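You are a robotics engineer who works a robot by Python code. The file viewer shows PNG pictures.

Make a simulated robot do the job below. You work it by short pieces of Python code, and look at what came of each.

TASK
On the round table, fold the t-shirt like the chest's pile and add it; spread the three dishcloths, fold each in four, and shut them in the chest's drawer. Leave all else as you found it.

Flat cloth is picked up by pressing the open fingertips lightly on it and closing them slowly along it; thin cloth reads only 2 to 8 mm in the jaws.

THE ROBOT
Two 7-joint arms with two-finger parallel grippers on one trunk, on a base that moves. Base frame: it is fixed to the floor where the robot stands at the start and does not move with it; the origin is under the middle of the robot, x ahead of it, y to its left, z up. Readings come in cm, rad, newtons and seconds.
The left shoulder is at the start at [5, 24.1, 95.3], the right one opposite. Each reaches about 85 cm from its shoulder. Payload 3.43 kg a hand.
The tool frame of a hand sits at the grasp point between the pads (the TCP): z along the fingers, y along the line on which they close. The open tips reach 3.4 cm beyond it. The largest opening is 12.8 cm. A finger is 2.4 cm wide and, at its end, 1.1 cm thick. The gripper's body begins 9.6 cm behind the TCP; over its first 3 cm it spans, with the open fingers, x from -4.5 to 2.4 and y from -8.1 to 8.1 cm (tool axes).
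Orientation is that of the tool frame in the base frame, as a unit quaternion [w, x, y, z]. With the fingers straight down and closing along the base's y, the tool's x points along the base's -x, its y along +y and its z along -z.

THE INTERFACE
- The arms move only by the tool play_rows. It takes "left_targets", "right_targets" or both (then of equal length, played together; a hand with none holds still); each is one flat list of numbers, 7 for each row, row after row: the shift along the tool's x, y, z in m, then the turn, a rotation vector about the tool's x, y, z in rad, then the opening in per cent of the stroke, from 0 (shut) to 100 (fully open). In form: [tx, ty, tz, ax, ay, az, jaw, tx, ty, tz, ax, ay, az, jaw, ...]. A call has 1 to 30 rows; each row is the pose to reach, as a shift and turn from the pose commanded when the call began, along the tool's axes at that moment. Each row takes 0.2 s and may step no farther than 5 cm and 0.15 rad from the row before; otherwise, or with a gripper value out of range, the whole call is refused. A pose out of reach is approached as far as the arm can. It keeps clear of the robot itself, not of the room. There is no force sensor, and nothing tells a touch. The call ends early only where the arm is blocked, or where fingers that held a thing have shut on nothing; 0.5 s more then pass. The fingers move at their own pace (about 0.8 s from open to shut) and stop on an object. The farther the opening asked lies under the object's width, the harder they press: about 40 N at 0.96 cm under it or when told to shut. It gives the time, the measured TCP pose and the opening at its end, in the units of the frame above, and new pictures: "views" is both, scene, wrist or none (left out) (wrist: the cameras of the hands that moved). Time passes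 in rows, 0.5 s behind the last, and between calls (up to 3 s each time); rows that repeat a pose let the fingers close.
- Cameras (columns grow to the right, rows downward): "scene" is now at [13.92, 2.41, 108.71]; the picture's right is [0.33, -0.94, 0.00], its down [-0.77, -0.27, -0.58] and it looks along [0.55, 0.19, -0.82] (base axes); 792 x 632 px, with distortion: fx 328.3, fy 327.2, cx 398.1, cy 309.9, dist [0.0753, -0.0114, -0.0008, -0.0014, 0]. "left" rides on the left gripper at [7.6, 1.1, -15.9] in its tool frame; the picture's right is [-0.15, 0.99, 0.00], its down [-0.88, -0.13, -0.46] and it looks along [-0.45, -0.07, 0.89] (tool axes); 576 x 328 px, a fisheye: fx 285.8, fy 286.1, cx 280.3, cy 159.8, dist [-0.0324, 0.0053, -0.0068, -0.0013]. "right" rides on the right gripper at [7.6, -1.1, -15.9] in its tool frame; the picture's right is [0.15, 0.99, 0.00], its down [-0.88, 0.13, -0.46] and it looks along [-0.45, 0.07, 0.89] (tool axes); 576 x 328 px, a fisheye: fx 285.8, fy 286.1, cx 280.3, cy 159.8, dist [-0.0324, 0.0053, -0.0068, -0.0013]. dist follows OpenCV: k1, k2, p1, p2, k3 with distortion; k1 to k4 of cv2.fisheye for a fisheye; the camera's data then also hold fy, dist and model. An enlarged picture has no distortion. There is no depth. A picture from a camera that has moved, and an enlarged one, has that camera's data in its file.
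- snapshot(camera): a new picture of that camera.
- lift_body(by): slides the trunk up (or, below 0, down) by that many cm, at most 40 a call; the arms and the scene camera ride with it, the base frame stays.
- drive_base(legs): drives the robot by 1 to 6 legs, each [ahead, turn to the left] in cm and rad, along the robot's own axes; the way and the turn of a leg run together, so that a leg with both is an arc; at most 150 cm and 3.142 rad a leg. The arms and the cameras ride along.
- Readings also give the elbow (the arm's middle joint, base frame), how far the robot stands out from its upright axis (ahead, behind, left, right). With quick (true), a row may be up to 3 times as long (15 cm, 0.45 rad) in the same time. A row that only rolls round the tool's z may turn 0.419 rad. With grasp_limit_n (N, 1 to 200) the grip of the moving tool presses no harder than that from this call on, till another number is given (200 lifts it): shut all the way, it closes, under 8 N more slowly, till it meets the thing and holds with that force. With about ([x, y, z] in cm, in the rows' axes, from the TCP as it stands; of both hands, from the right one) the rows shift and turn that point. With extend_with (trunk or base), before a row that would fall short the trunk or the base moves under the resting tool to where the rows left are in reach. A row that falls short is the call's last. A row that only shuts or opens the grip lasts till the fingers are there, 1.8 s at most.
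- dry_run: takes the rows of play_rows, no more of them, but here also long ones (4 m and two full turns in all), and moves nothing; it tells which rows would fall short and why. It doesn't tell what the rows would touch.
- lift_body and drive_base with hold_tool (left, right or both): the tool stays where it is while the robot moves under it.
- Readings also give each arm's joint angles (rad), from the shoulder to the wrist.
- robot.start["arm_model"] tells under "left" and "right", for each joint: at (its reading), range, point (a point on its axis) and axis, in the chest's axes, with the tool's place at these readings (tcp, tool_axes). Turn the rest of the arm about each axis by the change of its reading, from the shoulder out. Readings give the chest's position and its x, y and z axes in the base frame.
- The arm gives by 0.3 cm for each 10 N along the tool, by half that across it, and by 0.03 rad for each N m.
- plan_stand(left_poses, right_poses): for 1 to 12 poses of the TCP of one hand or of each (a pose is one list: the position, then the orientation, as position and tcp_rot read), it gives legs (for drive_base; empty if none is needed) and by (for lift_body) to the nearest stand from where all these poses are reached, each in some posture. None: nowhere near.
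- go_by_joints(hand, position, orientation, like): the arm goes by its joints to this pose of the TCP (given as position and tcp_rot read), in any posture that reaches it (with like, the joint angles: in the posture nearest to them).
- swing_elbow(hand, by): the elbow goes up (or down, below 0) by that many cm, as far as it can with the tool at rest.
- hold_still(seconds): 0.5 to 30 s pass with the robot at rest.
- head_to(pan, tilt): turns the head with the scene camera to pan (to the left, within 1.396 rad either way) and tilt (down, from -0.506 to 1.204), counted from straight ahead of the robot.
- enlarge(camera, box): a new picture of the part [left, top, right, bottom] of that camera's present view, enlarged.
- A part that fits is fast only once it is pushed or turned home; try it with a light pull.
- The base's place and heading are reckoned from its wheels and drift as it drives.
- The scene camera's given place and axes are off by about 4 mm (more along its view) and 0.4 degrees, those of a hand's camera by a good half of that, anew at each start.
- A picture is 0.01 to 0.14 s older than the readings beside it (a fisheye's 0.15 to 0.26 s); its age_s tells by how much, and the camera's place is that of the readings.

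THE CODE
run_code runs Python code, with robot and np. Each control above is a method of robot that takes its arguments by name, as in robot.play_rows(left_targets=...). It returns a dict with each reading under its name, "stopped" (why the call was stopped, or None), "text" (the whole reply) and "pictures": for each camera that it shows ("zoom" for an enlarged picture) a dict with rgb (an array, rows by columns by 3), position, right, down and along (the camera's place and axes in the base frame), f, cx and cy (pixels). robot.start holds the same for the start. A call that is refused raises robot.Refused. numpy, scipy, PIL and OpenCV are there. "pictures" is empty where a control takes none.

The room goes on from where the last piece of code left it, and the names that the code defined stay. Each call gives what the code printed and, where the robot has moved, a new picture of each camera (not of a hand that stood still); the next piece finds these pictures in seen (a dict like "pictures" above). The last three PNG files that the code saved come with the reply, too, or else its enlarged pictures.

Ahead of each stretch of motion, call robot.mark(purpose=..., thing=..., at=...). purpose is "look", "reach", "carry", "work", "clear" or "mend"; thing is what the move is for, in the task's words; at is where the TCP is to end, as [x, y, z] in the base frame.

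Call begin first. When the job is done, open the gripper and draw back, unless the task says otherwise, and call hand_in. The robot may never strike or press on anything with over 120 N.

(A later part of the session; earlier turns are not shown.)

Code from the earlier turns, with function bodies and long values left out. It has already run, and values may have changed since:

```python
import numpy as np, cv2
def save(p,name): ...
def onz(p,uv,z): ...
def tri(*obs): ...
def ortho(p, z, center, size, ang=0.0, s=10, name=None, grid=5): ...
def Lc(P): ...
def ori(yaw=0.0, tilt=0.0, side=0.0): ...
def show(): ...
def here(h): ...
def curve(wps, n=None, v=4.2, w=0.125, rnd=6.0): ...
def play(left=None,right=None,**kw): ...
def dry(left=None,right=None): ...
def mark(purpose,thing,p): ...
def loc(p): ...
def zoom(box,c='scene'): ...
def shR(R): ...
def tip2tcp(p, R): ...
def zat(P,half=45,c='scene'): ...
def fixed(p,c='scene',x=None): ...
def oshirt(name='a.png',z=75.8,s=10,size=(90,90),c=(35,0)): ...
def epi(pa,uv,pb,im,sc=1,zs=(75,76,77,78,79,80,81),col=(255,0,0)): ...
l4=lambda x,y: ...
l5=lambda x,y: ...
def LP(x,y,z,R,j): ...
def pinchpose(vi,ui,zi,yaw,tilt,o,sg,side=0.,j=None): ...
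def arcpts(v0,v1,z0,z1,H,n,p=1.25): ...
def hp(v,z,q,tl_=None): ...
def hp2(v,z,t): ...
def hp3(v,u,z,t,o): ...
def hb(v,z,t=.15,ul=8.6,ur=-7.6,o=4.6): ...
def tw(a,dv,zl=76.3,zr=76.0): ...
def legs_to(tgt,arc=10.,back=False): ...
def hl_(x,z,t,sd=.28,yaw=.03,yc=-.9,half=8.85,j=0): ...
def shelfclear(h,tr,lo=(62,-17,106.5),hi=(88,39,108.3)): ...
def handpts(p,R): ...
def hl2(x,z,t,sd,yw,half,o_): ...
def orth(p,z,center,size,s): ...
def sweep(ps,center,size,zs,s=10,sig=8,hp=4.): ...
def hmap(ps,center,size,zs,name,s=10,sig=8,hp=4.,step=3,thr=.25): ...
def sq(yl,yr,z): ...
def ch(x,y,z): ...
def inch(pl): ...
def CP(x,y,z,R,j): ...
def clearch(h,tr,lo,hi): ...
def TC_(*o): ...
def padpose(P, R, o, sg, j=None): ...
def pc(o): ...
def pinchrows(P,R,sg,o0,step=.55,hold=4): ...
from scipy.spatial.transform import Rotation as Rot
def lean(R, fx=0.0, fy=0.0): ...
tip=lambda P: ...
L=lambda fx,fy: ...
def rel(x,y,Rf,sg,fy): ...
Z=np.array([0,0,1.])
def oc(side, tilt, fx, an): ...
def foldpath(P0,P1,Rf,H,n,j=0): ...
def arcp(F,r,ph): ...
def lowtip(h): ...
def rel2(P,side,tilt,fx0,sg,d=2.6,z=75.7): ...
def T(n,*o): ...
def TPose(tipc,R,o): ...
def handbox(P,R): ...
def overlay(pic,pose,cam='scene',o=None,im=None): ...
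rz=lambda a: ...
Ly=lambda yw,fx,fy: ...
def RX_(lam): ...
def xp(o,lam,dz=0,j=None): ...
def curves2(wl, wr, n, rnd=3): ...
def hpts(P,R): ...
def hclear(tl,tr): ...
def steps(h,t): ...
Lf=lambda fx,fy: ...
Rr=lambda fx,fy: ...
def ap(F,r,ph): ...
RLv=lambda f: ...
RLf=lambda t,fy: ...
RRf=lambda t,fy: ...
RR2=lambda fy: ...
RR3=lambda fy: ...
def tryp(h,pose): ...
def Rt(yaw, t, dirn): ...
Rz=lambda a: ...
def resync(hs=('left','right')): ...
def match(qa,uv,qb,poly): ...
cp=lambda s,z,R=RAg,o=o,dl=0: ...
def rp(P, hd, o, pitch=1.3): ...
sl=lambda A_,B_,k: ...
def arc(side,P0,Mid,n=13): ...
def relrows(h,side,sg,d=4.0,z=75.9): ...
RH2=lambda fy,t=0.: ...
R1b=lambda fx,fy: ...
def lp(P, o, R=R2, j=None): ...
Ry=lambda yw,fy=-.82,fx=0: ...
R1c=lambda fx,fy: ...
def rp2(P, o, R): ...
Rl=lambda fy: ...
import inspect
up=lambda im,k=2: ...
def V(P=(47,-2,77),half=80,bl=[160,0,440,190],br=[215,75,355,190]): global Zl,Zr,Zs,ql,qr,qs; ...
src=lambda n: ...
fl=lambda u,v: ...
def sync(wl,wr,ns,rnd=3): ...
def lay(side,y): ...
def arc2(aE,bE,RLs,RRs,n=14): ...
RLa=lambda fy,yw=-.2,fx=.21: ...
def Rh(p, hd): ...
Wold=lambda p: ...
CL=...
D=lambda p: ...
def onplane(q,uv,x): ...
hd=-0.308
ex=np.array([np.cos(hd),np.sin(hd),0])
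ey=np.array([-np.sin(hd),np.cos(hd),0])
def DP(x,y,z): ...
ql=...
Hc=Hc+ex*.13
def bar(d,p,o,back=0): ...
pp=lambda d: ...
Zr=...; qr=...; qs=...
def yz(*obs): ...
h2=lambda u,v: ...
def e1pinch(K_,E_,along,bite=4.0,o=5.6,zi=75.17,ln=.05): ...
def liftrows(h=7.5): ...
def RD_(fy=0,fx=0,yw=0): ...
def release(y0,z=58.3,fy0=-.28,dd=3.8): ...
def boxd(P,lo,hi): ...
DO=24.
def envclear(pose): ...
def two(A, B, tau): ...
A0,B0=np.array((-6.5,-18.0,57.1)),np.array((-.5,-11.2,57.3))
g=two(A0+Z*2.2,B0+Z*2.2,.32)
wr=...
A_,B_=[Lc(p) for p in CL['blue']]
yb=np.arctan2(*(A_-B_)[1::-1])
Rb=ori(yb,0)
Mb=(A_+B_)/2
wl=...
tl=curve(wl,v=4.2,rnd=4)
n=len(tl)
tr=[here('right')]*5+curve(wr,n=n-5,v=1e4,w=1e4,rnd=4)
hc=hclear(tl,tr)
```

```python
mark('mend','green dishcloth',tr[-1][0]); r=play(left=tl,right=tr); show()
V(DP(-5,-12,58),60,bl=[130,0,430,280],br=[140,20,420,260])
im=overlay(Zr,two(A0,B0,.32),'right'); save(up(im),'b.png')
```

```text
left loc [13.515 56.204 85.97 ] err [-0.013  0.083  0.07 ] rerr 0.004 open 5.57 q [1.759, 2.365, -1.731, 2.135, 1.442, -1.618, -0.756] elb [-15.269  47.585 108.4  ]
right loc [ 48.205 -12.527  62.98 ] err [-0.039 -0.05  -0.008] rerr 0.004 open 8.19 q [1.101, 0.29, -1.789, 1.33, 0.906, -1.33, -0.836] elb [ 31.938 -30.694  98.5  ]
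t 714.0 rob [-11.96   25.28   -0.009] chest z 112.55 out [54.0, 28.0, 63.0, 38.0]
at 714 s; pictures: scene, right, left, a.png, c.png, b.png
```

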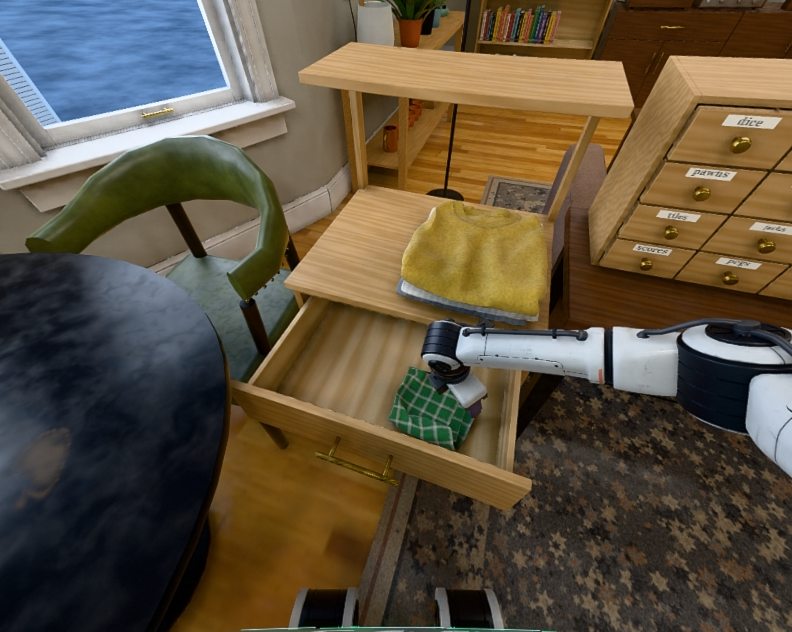

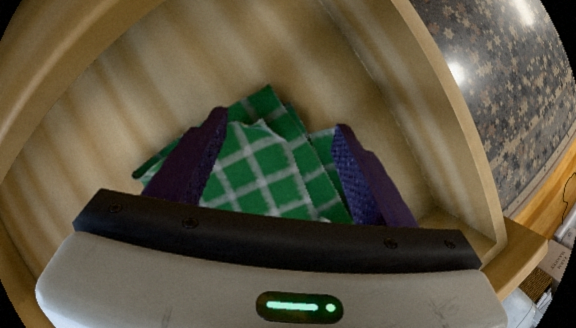

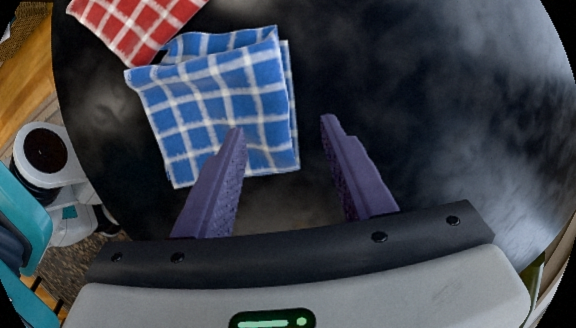

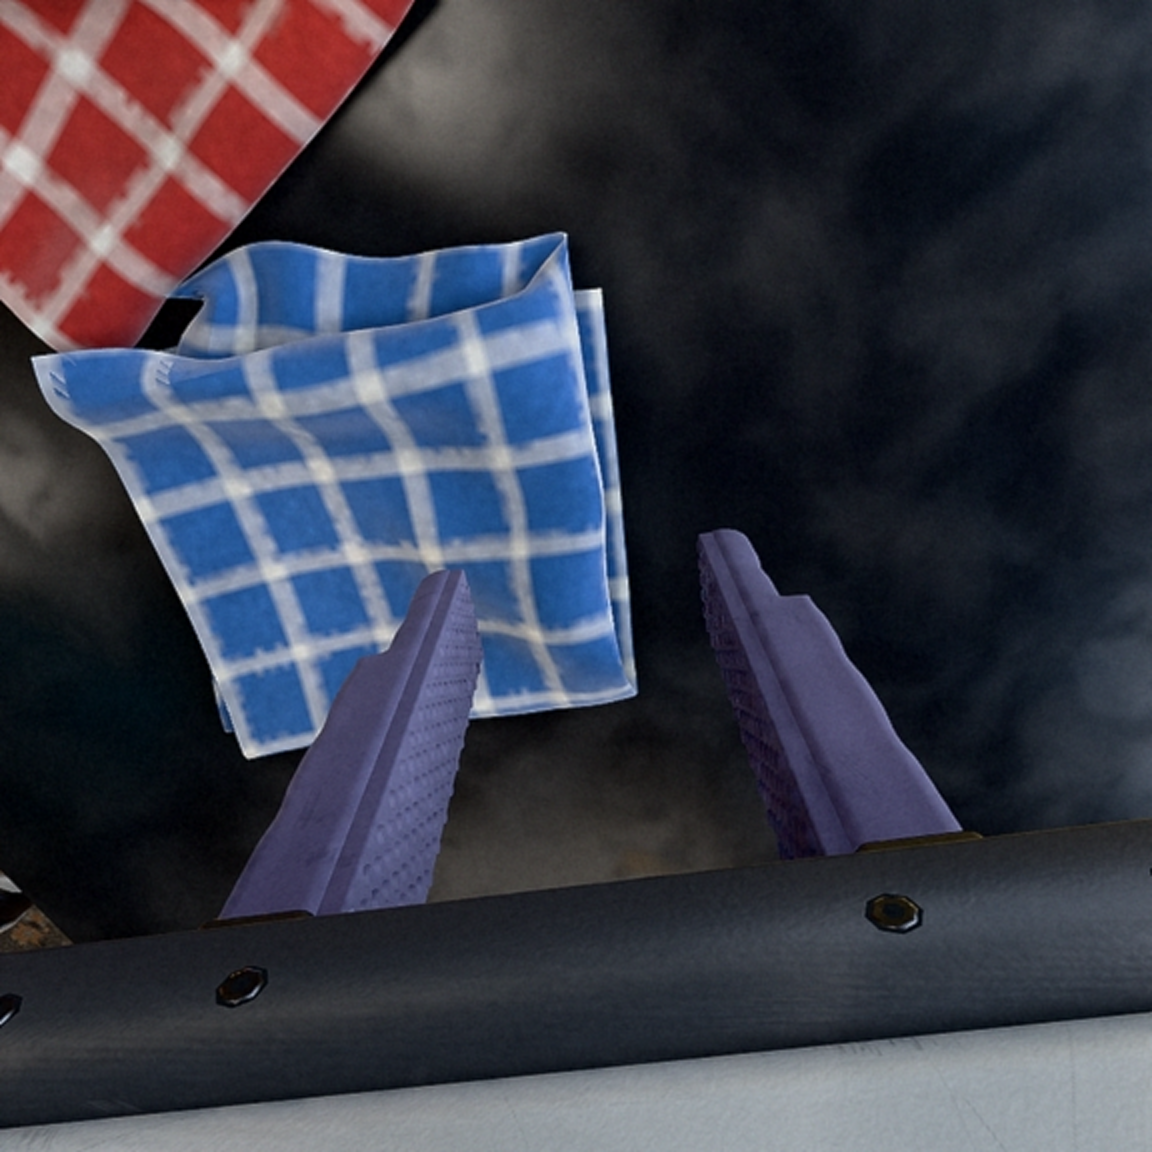

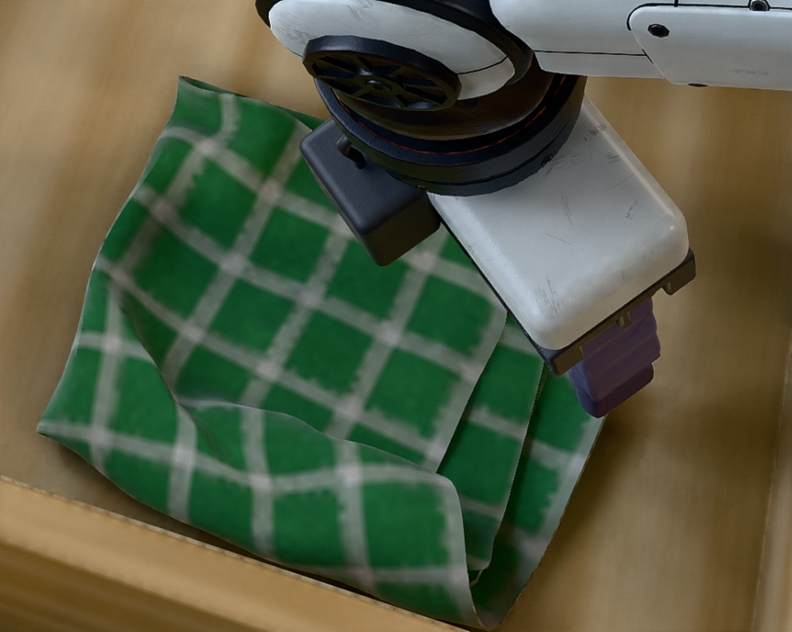

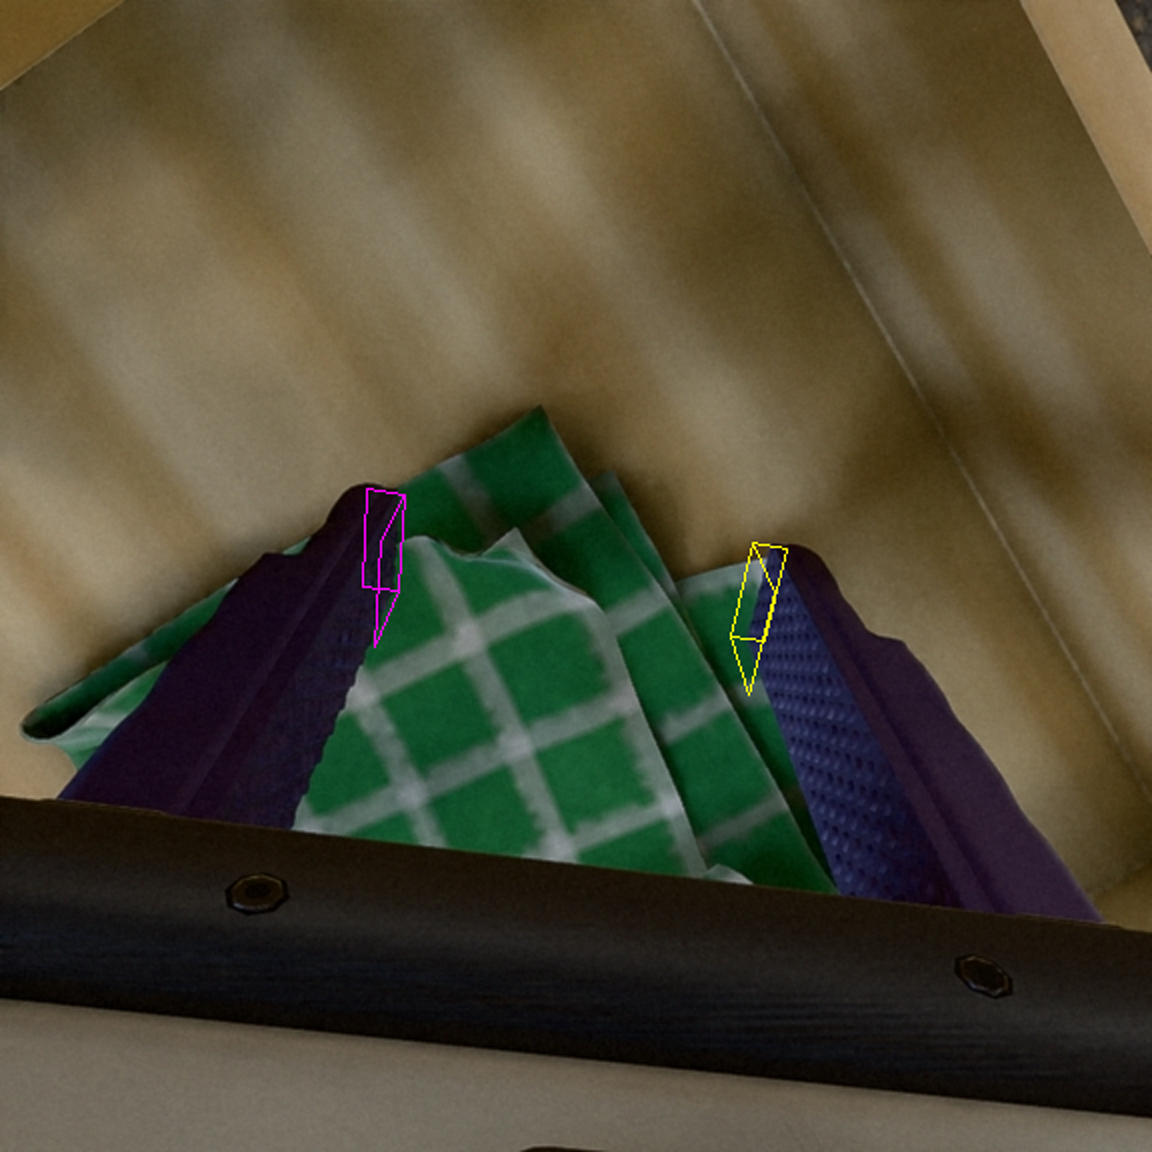

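```python
A0,B0=np.array((-6.8,-17.9,57.0)),np.array((-.8,-11.2,57.2))
tr=[two(A0+Z*1.0,B0+Z*1.0,.32),two(A0+Z*.35,B0+Z*.35,.32),two(A0,B0,.32)]
print(envclear(tr[-1])); mark('mend','green dishcloth',tr[-1][0]); r=play(right=tr); show()
Zr=zoom([170,40,400,230],'right'); save(up(Zr['rgb']),'b.png')
```

```text
{'slab': 2.5, 'pile': 3.4, 'front': 1.8, 'fw': 1.8, 'rw': 5.0, 'lw': 26.8}
left loc [13.485 56.194 85.97 ] err [-0.053  0.073  0.07 ] rerr 0.005 open 5.57 q [1.759, 2.363, -1.731, 2.135, 1.44, -1.618, -0.754] elb [-15.259  47.585 108.4  ]
right loc [ 48.043 -12.318  61.14 ] err [0.071 0.02  0.452] rerr 0.005 open 7.82 q [1.065, 0.258, -1.794, 1.262, 0.89, -1.299, -0.84] elb [ 31.539 -29.797  97.4  ]
t 714.9 rob [-11.97   25.28   -0.009] chest z 112.58 out [53.0, 28.0, 63.0, 37.0]
at 715 s; pictures: scene, right, b.png
```

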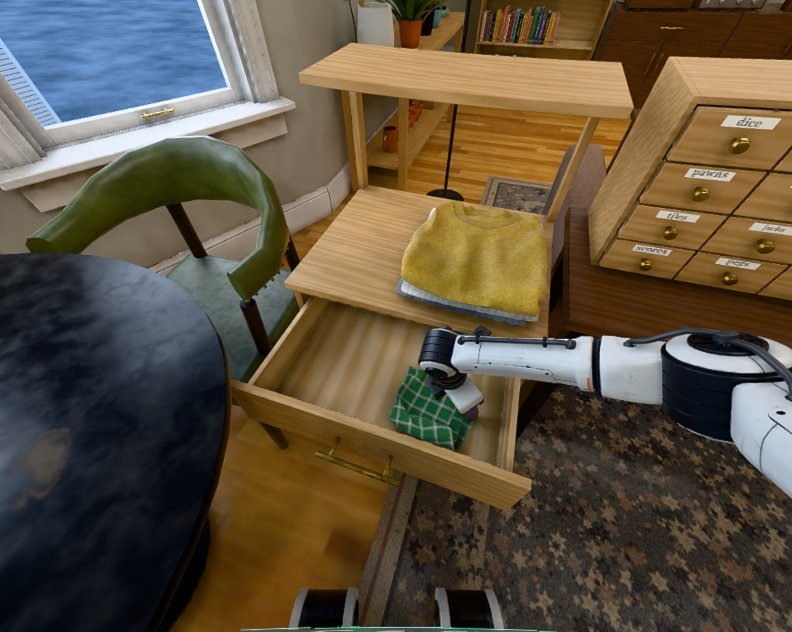

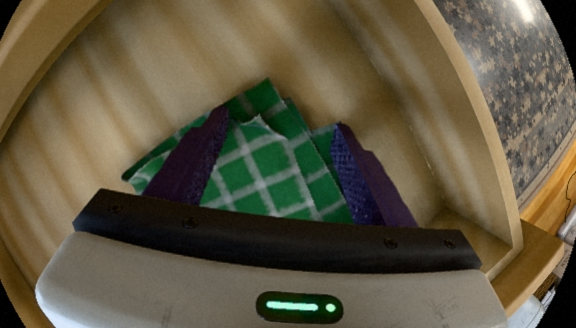

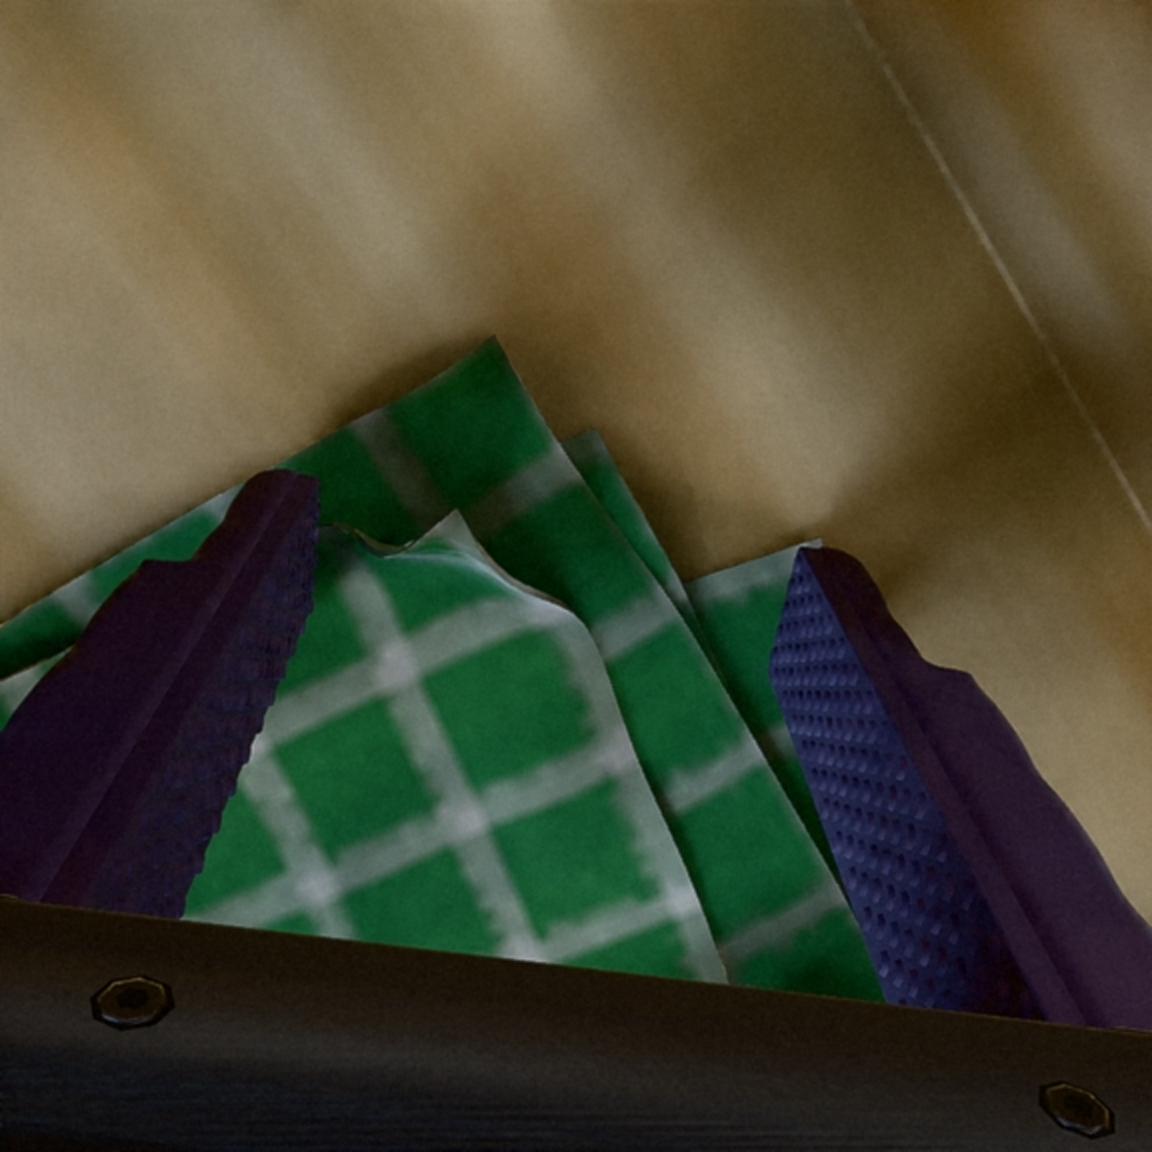

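```python
A1,B1=np.array((-2.9,-17.9,57.2)),np.array((-1.1,-12.4,57.42)); A0b,B0b=A0+Z*.2,B0+Z*.22
tr=[two(A0b+(A1-A0b)*k,B0b+(B1-B0b)*k,.32+.08*k) for k in (.08,.22,.38,.54,.7,.86,1,1)]
E=[envclear(p) for p in tr]; print({k:min(e[k] for e in E) for k in E[0]},steps('right',tr),[round(p[2]*.128,2) for p in tr]); d=dry(right=tr)
if 'every row' in d['text']:
    mark('mend','green dishcloth',tr[-1][0]); r=play(right=tr); show()
    Zr=zoom([170,40,400,230],'right'); save(up(Zr['rgb']),'b.png'); Zs=zat(DP(-5,-12,58),60); save(Zs['rgb'],'c.png')
```

```text
{'slab': 2.8, 'pile': 3.1, 'front': 2.0, 'fw': 2.0, 'rw': 2.9, 'lw': 26.9} (np.float64(0.27), 0.083) [np.float64(7.7), np.float64(7.2), np.float64(6.64), np.float64(6.11), np.float64(5.61), np.float64(5.15), np.float64(4.79), np.float64(4.79)]
every row is in reach
left loc [13.515 56.194 85.96 ] err [-0.013  0.073  0.06 ] rerr 0.005 open 5.57 q [1.759, 2.363, -1.731, 2.135, 1.442, -1.618, -0.754] elb [-15.269  47.585 108.4  ]
right loc [ 49.271 -13.197  61.14 ] err [0.002 0.155 0.253] rerr 0.003 open 4.78 q [1.105, 0.335, -1.908, 1.396, 0.735, -1.173, -1.065] elb [ 31.551 -32.197  98.5  ]
t 716.9 rob [-11.96   25.28   -0.009] chest z 112.55 out [53.0, 28.0, 63.0, 40.0]
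at 717 s; pictures: scene, right, b.png, c.png
```

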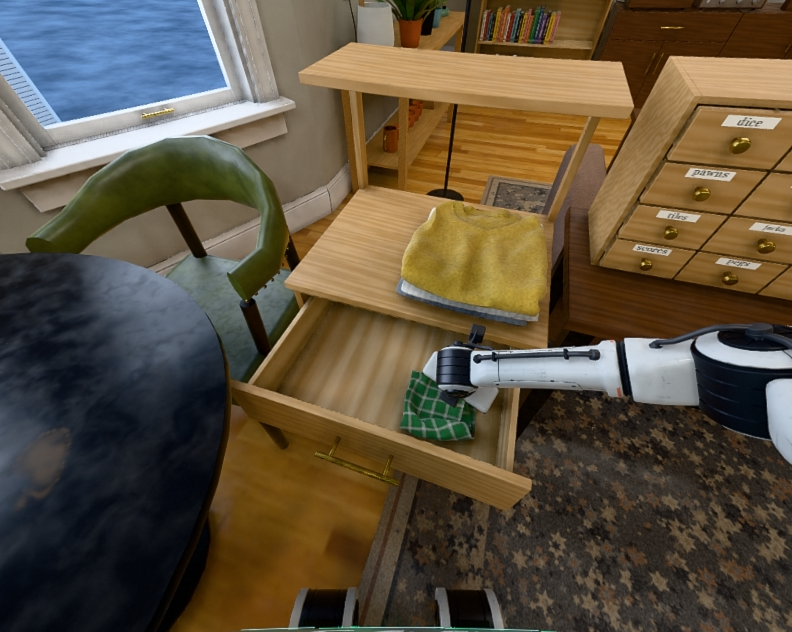

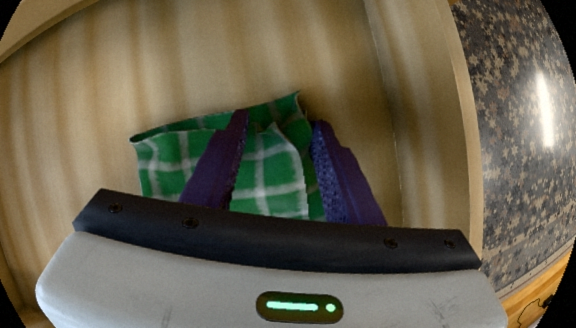

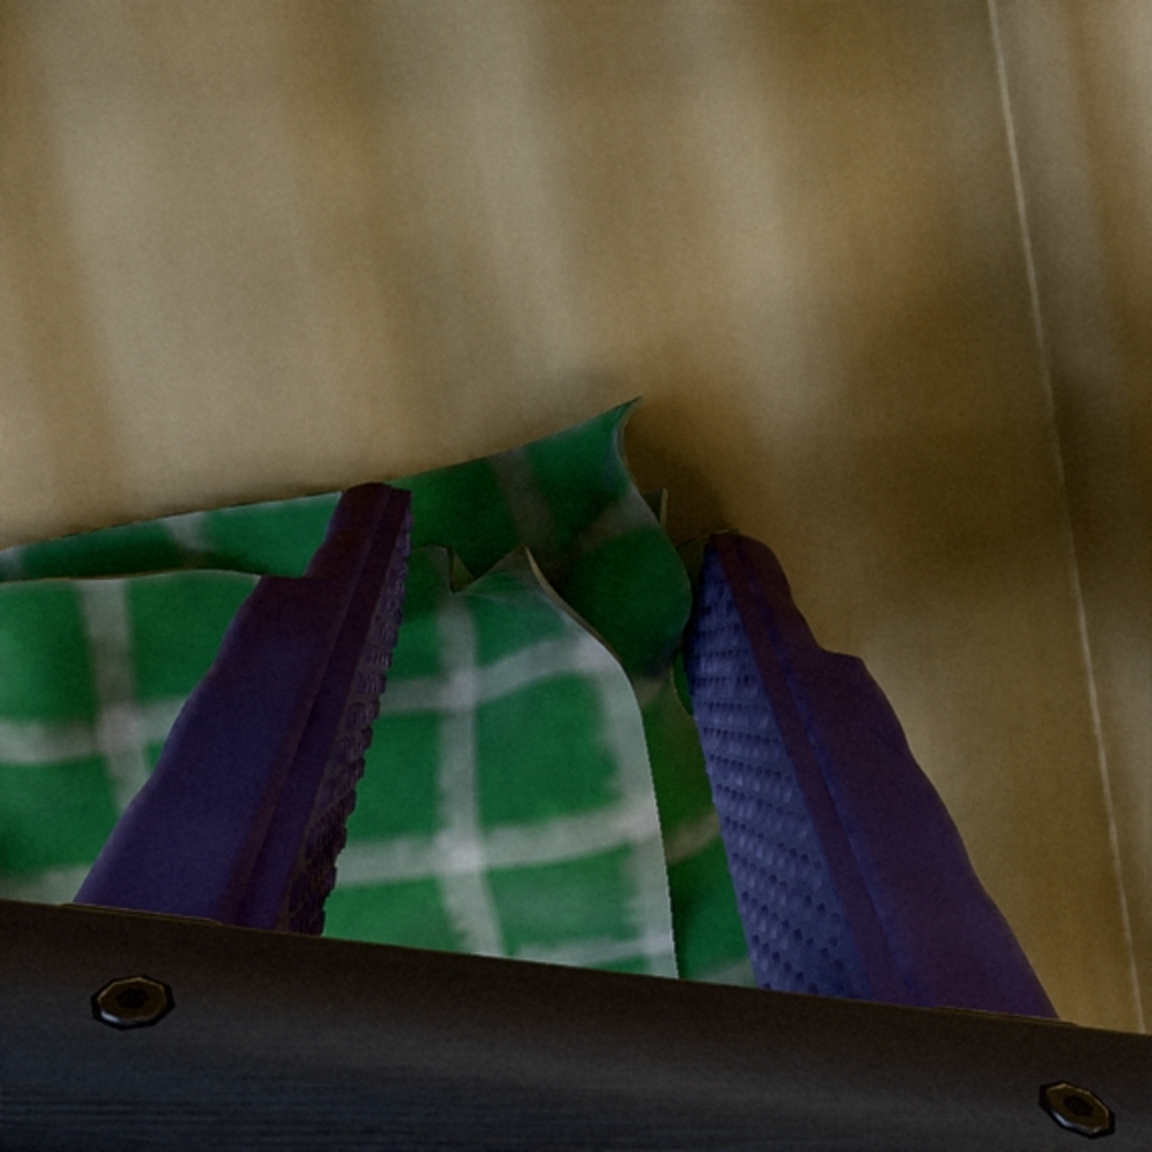

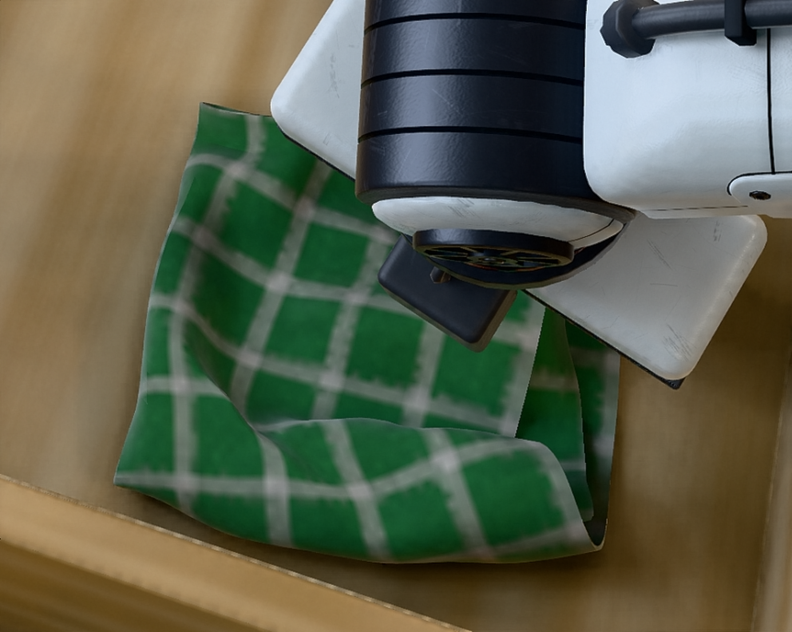

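```python
tr=[two(A1+Z*.6+[0,-.15,0],B1+Z*.6,.4),two(A1+Z*2.2+[-.4,-.5,0],B1+Z*2.2+[-.4,0,0],.4),two(A1+Z*5.5+[-1.6,-.8,0],B1+Z*5.5+[-1.6,-.3,0],.38),two(A1+Z*9.5+[-3,-1.5,0],B1+Z*9.5+[-3,-1,0],.33)]
E=[envclear(p) for p in tr]; print({k:min(e[k] for e in E) for k in E[0]},steps('right',tr)); d=dry(right=tr)
if 'every row' in d['text']:
    mark('clear','green dishcloth',tr[-1][0]); r=play(right=tr); show()
    Zr=zoom([140,0,400,240],'right'); qr=loc(fixed(Zr,'right')); save(up(Zr['rgb']),'b.png'); Zs=zat(DP(-5,-12,58),60); qs=loc(fixed(Zs,'scene')); save(Zs['rgb'],'c.png')
    ortho(qr,57.8,DP(-6.4,-10,0)[:2],(28,24),hd,30,'a.png',5)
```

```text
{'slab': 3.6, 'pile': 3.2, 'front': 3.9, 'fw': 4.1, 'rw': 3.2, 'lw': 28.8} (np.float64(4.26), 0.05)
every row is in reach
left loc [13.565 56.194 85.96 ] err [0.027 0.074 0.06 ] rerr 0.003 open 5.57 q [1.759, 2.363, -1.73, 2.135, 1.442, -1.62, -0.754] elb [-15.259  47.585 108.3  ]
right loc [ 46.256 -13.784  70.39 ] err [ 0.014 -0.01  -0.007] rerr 0.002 open 5.29 q [1.276, 0.504, -1.855, 1.761, 0.887, -1.325, -1.079] elb [ 31.805 -37.095 103.8  ]
t 718.1 rob [-11.97   25.28   -0.009] chest z 112.49 out [50.0, 28.0, 63.0, 44.0]
at 718 s; pictures: scene, right, b.png, c.png, a.png
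```

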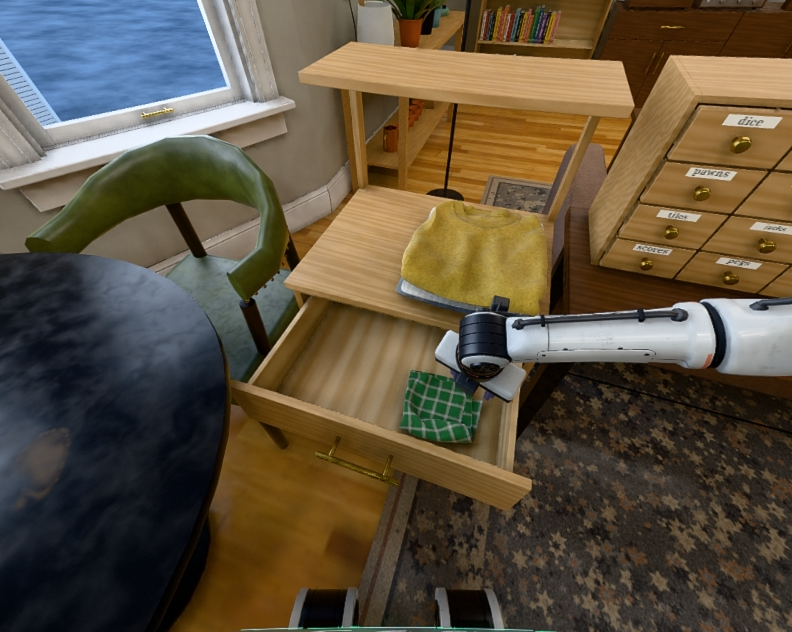

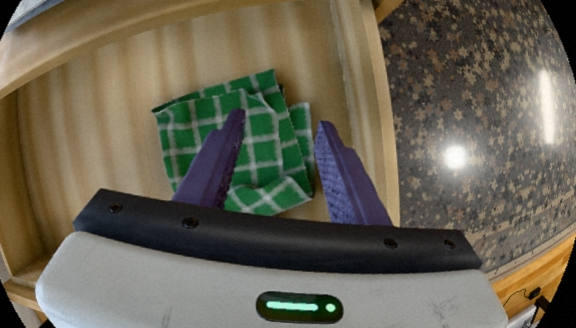

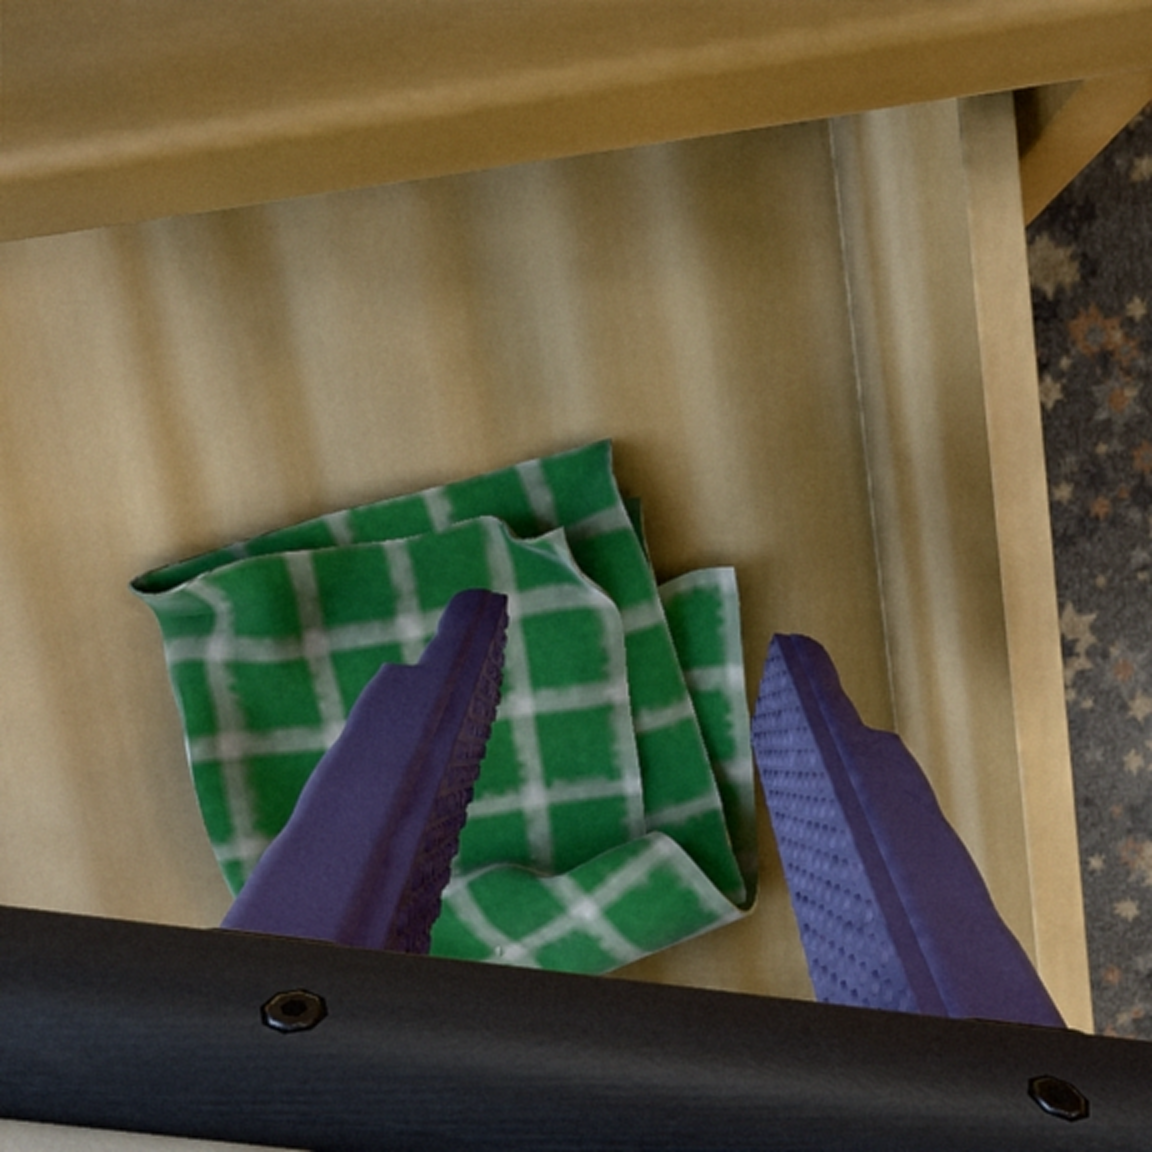

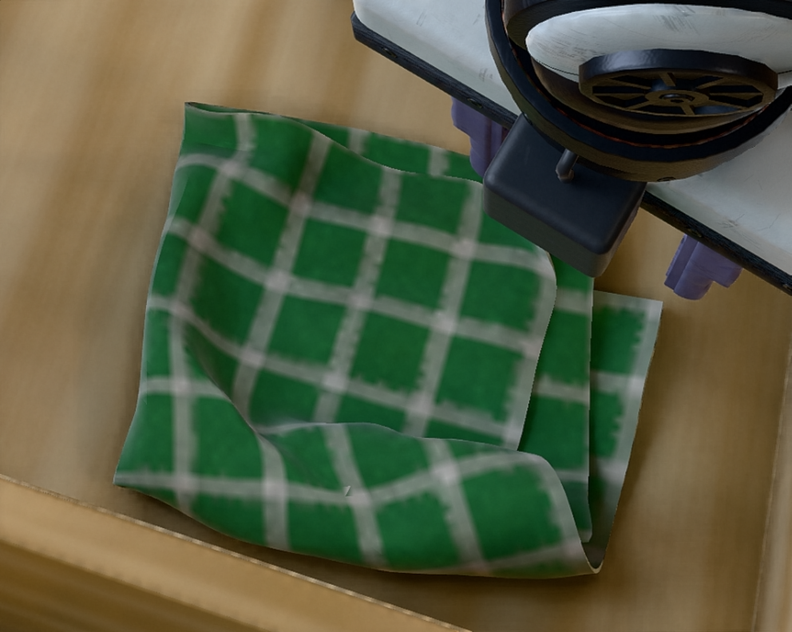

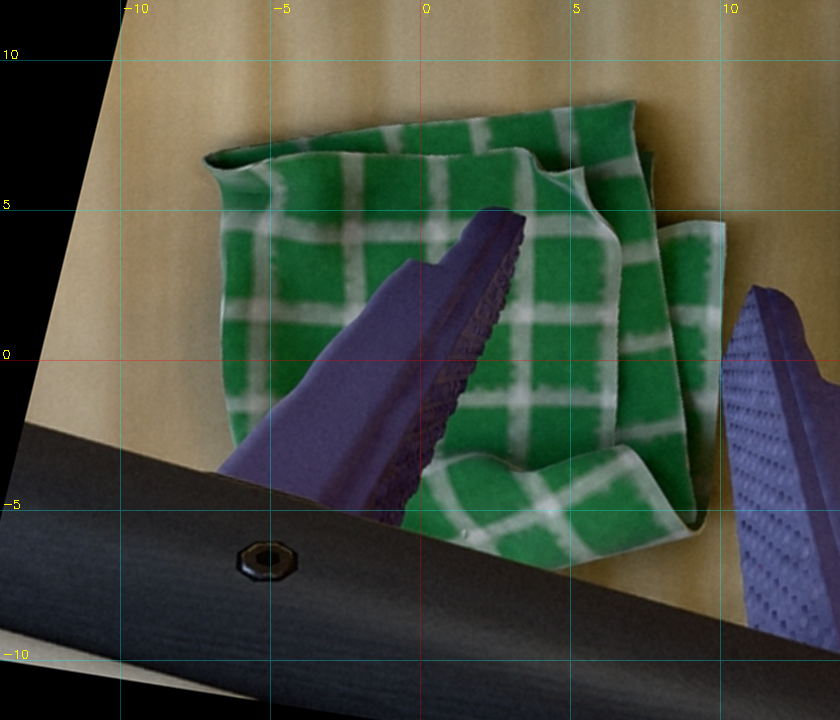

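```python
Zl=zoom([130,0,430,280],'left'); ql=loc(fixed(Zl,'left'))
K_=onz(ql,(318,346),75.4); E_=onz(ql,(301,145),75.3); print(K_,E_,onz(ql,(302,265),76.2))
# E1 is taken from the open end toward K so that the hand keeps its yaw
L_=np.linalg.norm((K_-E_)[:2]); print(L_)
tl=e1pinch(E_,K_,L_-6.6,bite=4.4,o=5.8,zi=75.14,ln=.055); print(steps('left',tl))
p0,R0,_=here('right')
tr=curve([here('right'),(p0+DP(-2,-3,14)-DP(0,0,0),R0,pc(4.5)),TPose((38,-30,90),lean(ori(2.2,0),.1,.1),3.6)],n=len(tl),v=1e4,w=1e4,rnd=4)
E=[envclear(p) for p in tr]; print({k:min(e[k] for e in E) for k in E[0]},steps('right',tr)); d=dry(left=tl,right=tr)
save(up(overlay(Zl,tl[3],'left')),'a.png')
```

```text
[19.798 53.591 75.4  ] [ 8.863 60.67  75.3  ] [14.218 56.506 76.2  ]
13.02639580187051
yaw -0.575 Pi [11.87 53.48 75.14] outer z [np.float64(74.82), np.float64(74.82), np.float64(74.82), np.float64(74.82), np.float64(74.82), np.float64(74.83), np.float64(74.88), np.float64(74.94), np.float64(74.99), np.float64(75.06), np.float64(75.08), np.float64(75.08), np.float64(75.08)]
(np.float64(3.94), 0.054)
{'slab': 8.4, 'pile': 6.9, 'front': 8.9, 'fw': 11.8, 'rw': 6.5, 'lw': 33.2} (np.float64(2.43), 0.04)
every row is in reach
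at 718 s; pictures: scene, a.png
```

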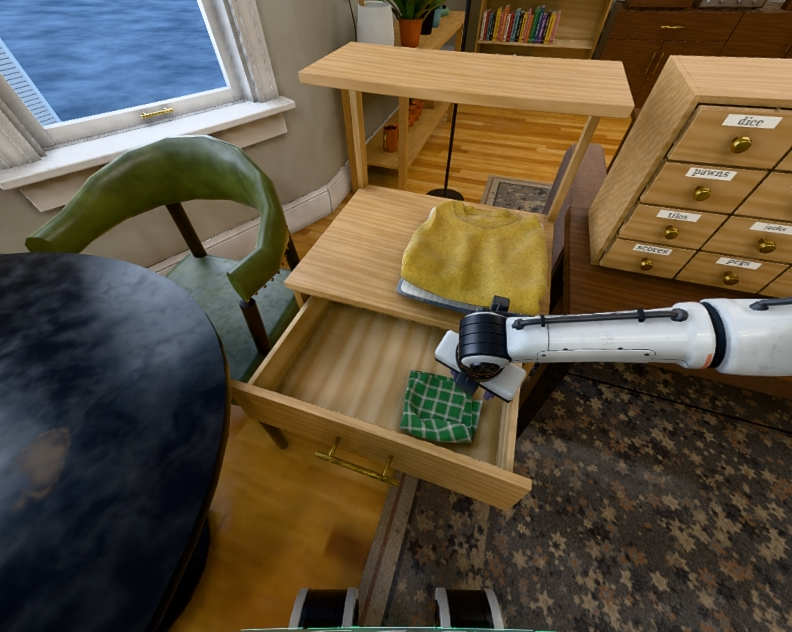

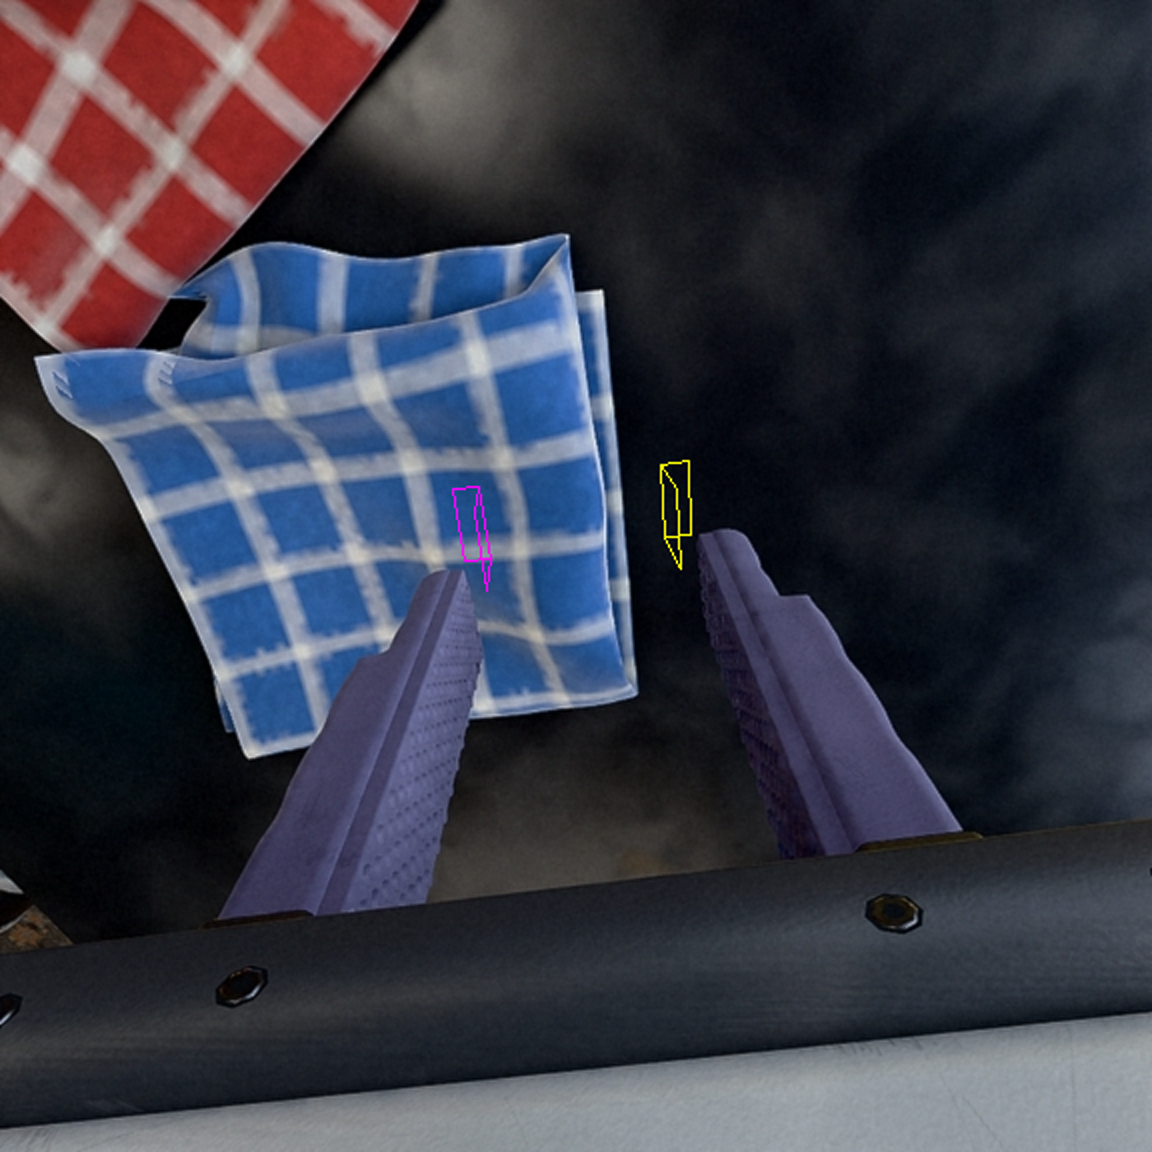

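```python
mark('reach','blue dishcloth',tl[-1][0]); r=play(left=tl,right=tr); show()
Zl=zoom([130,0,400,240],'left'); save(up(Zl['rgb']),'a.png')
```

```text
left loc [12.413 54.204 78.79 ] err [0.199 0.184 0.297] rerr 0.008 open 0.6 q [1.768, 2.34, -1.984, 2.073, 1.389, -1.473, -0.81] elb [-14.672  47.99  107.7  ]
right loc [ 37.625 -30.353  93.36 ] err [-0.036 -0.014 -0.006] rerr 0.005 open 3.8 q [1.644, 1.349, -1.497, 2.18, 1.663, -1.536, -1.363] elb [ 13.843 -53.558 113.3  ]
t 722.2 rob [-11.96   25.28   -0.009] chest z 112.49 out [44.0, 28.0, 63.0, 60.0]
at 722 s; pictures: scene, right, left, a.png
```

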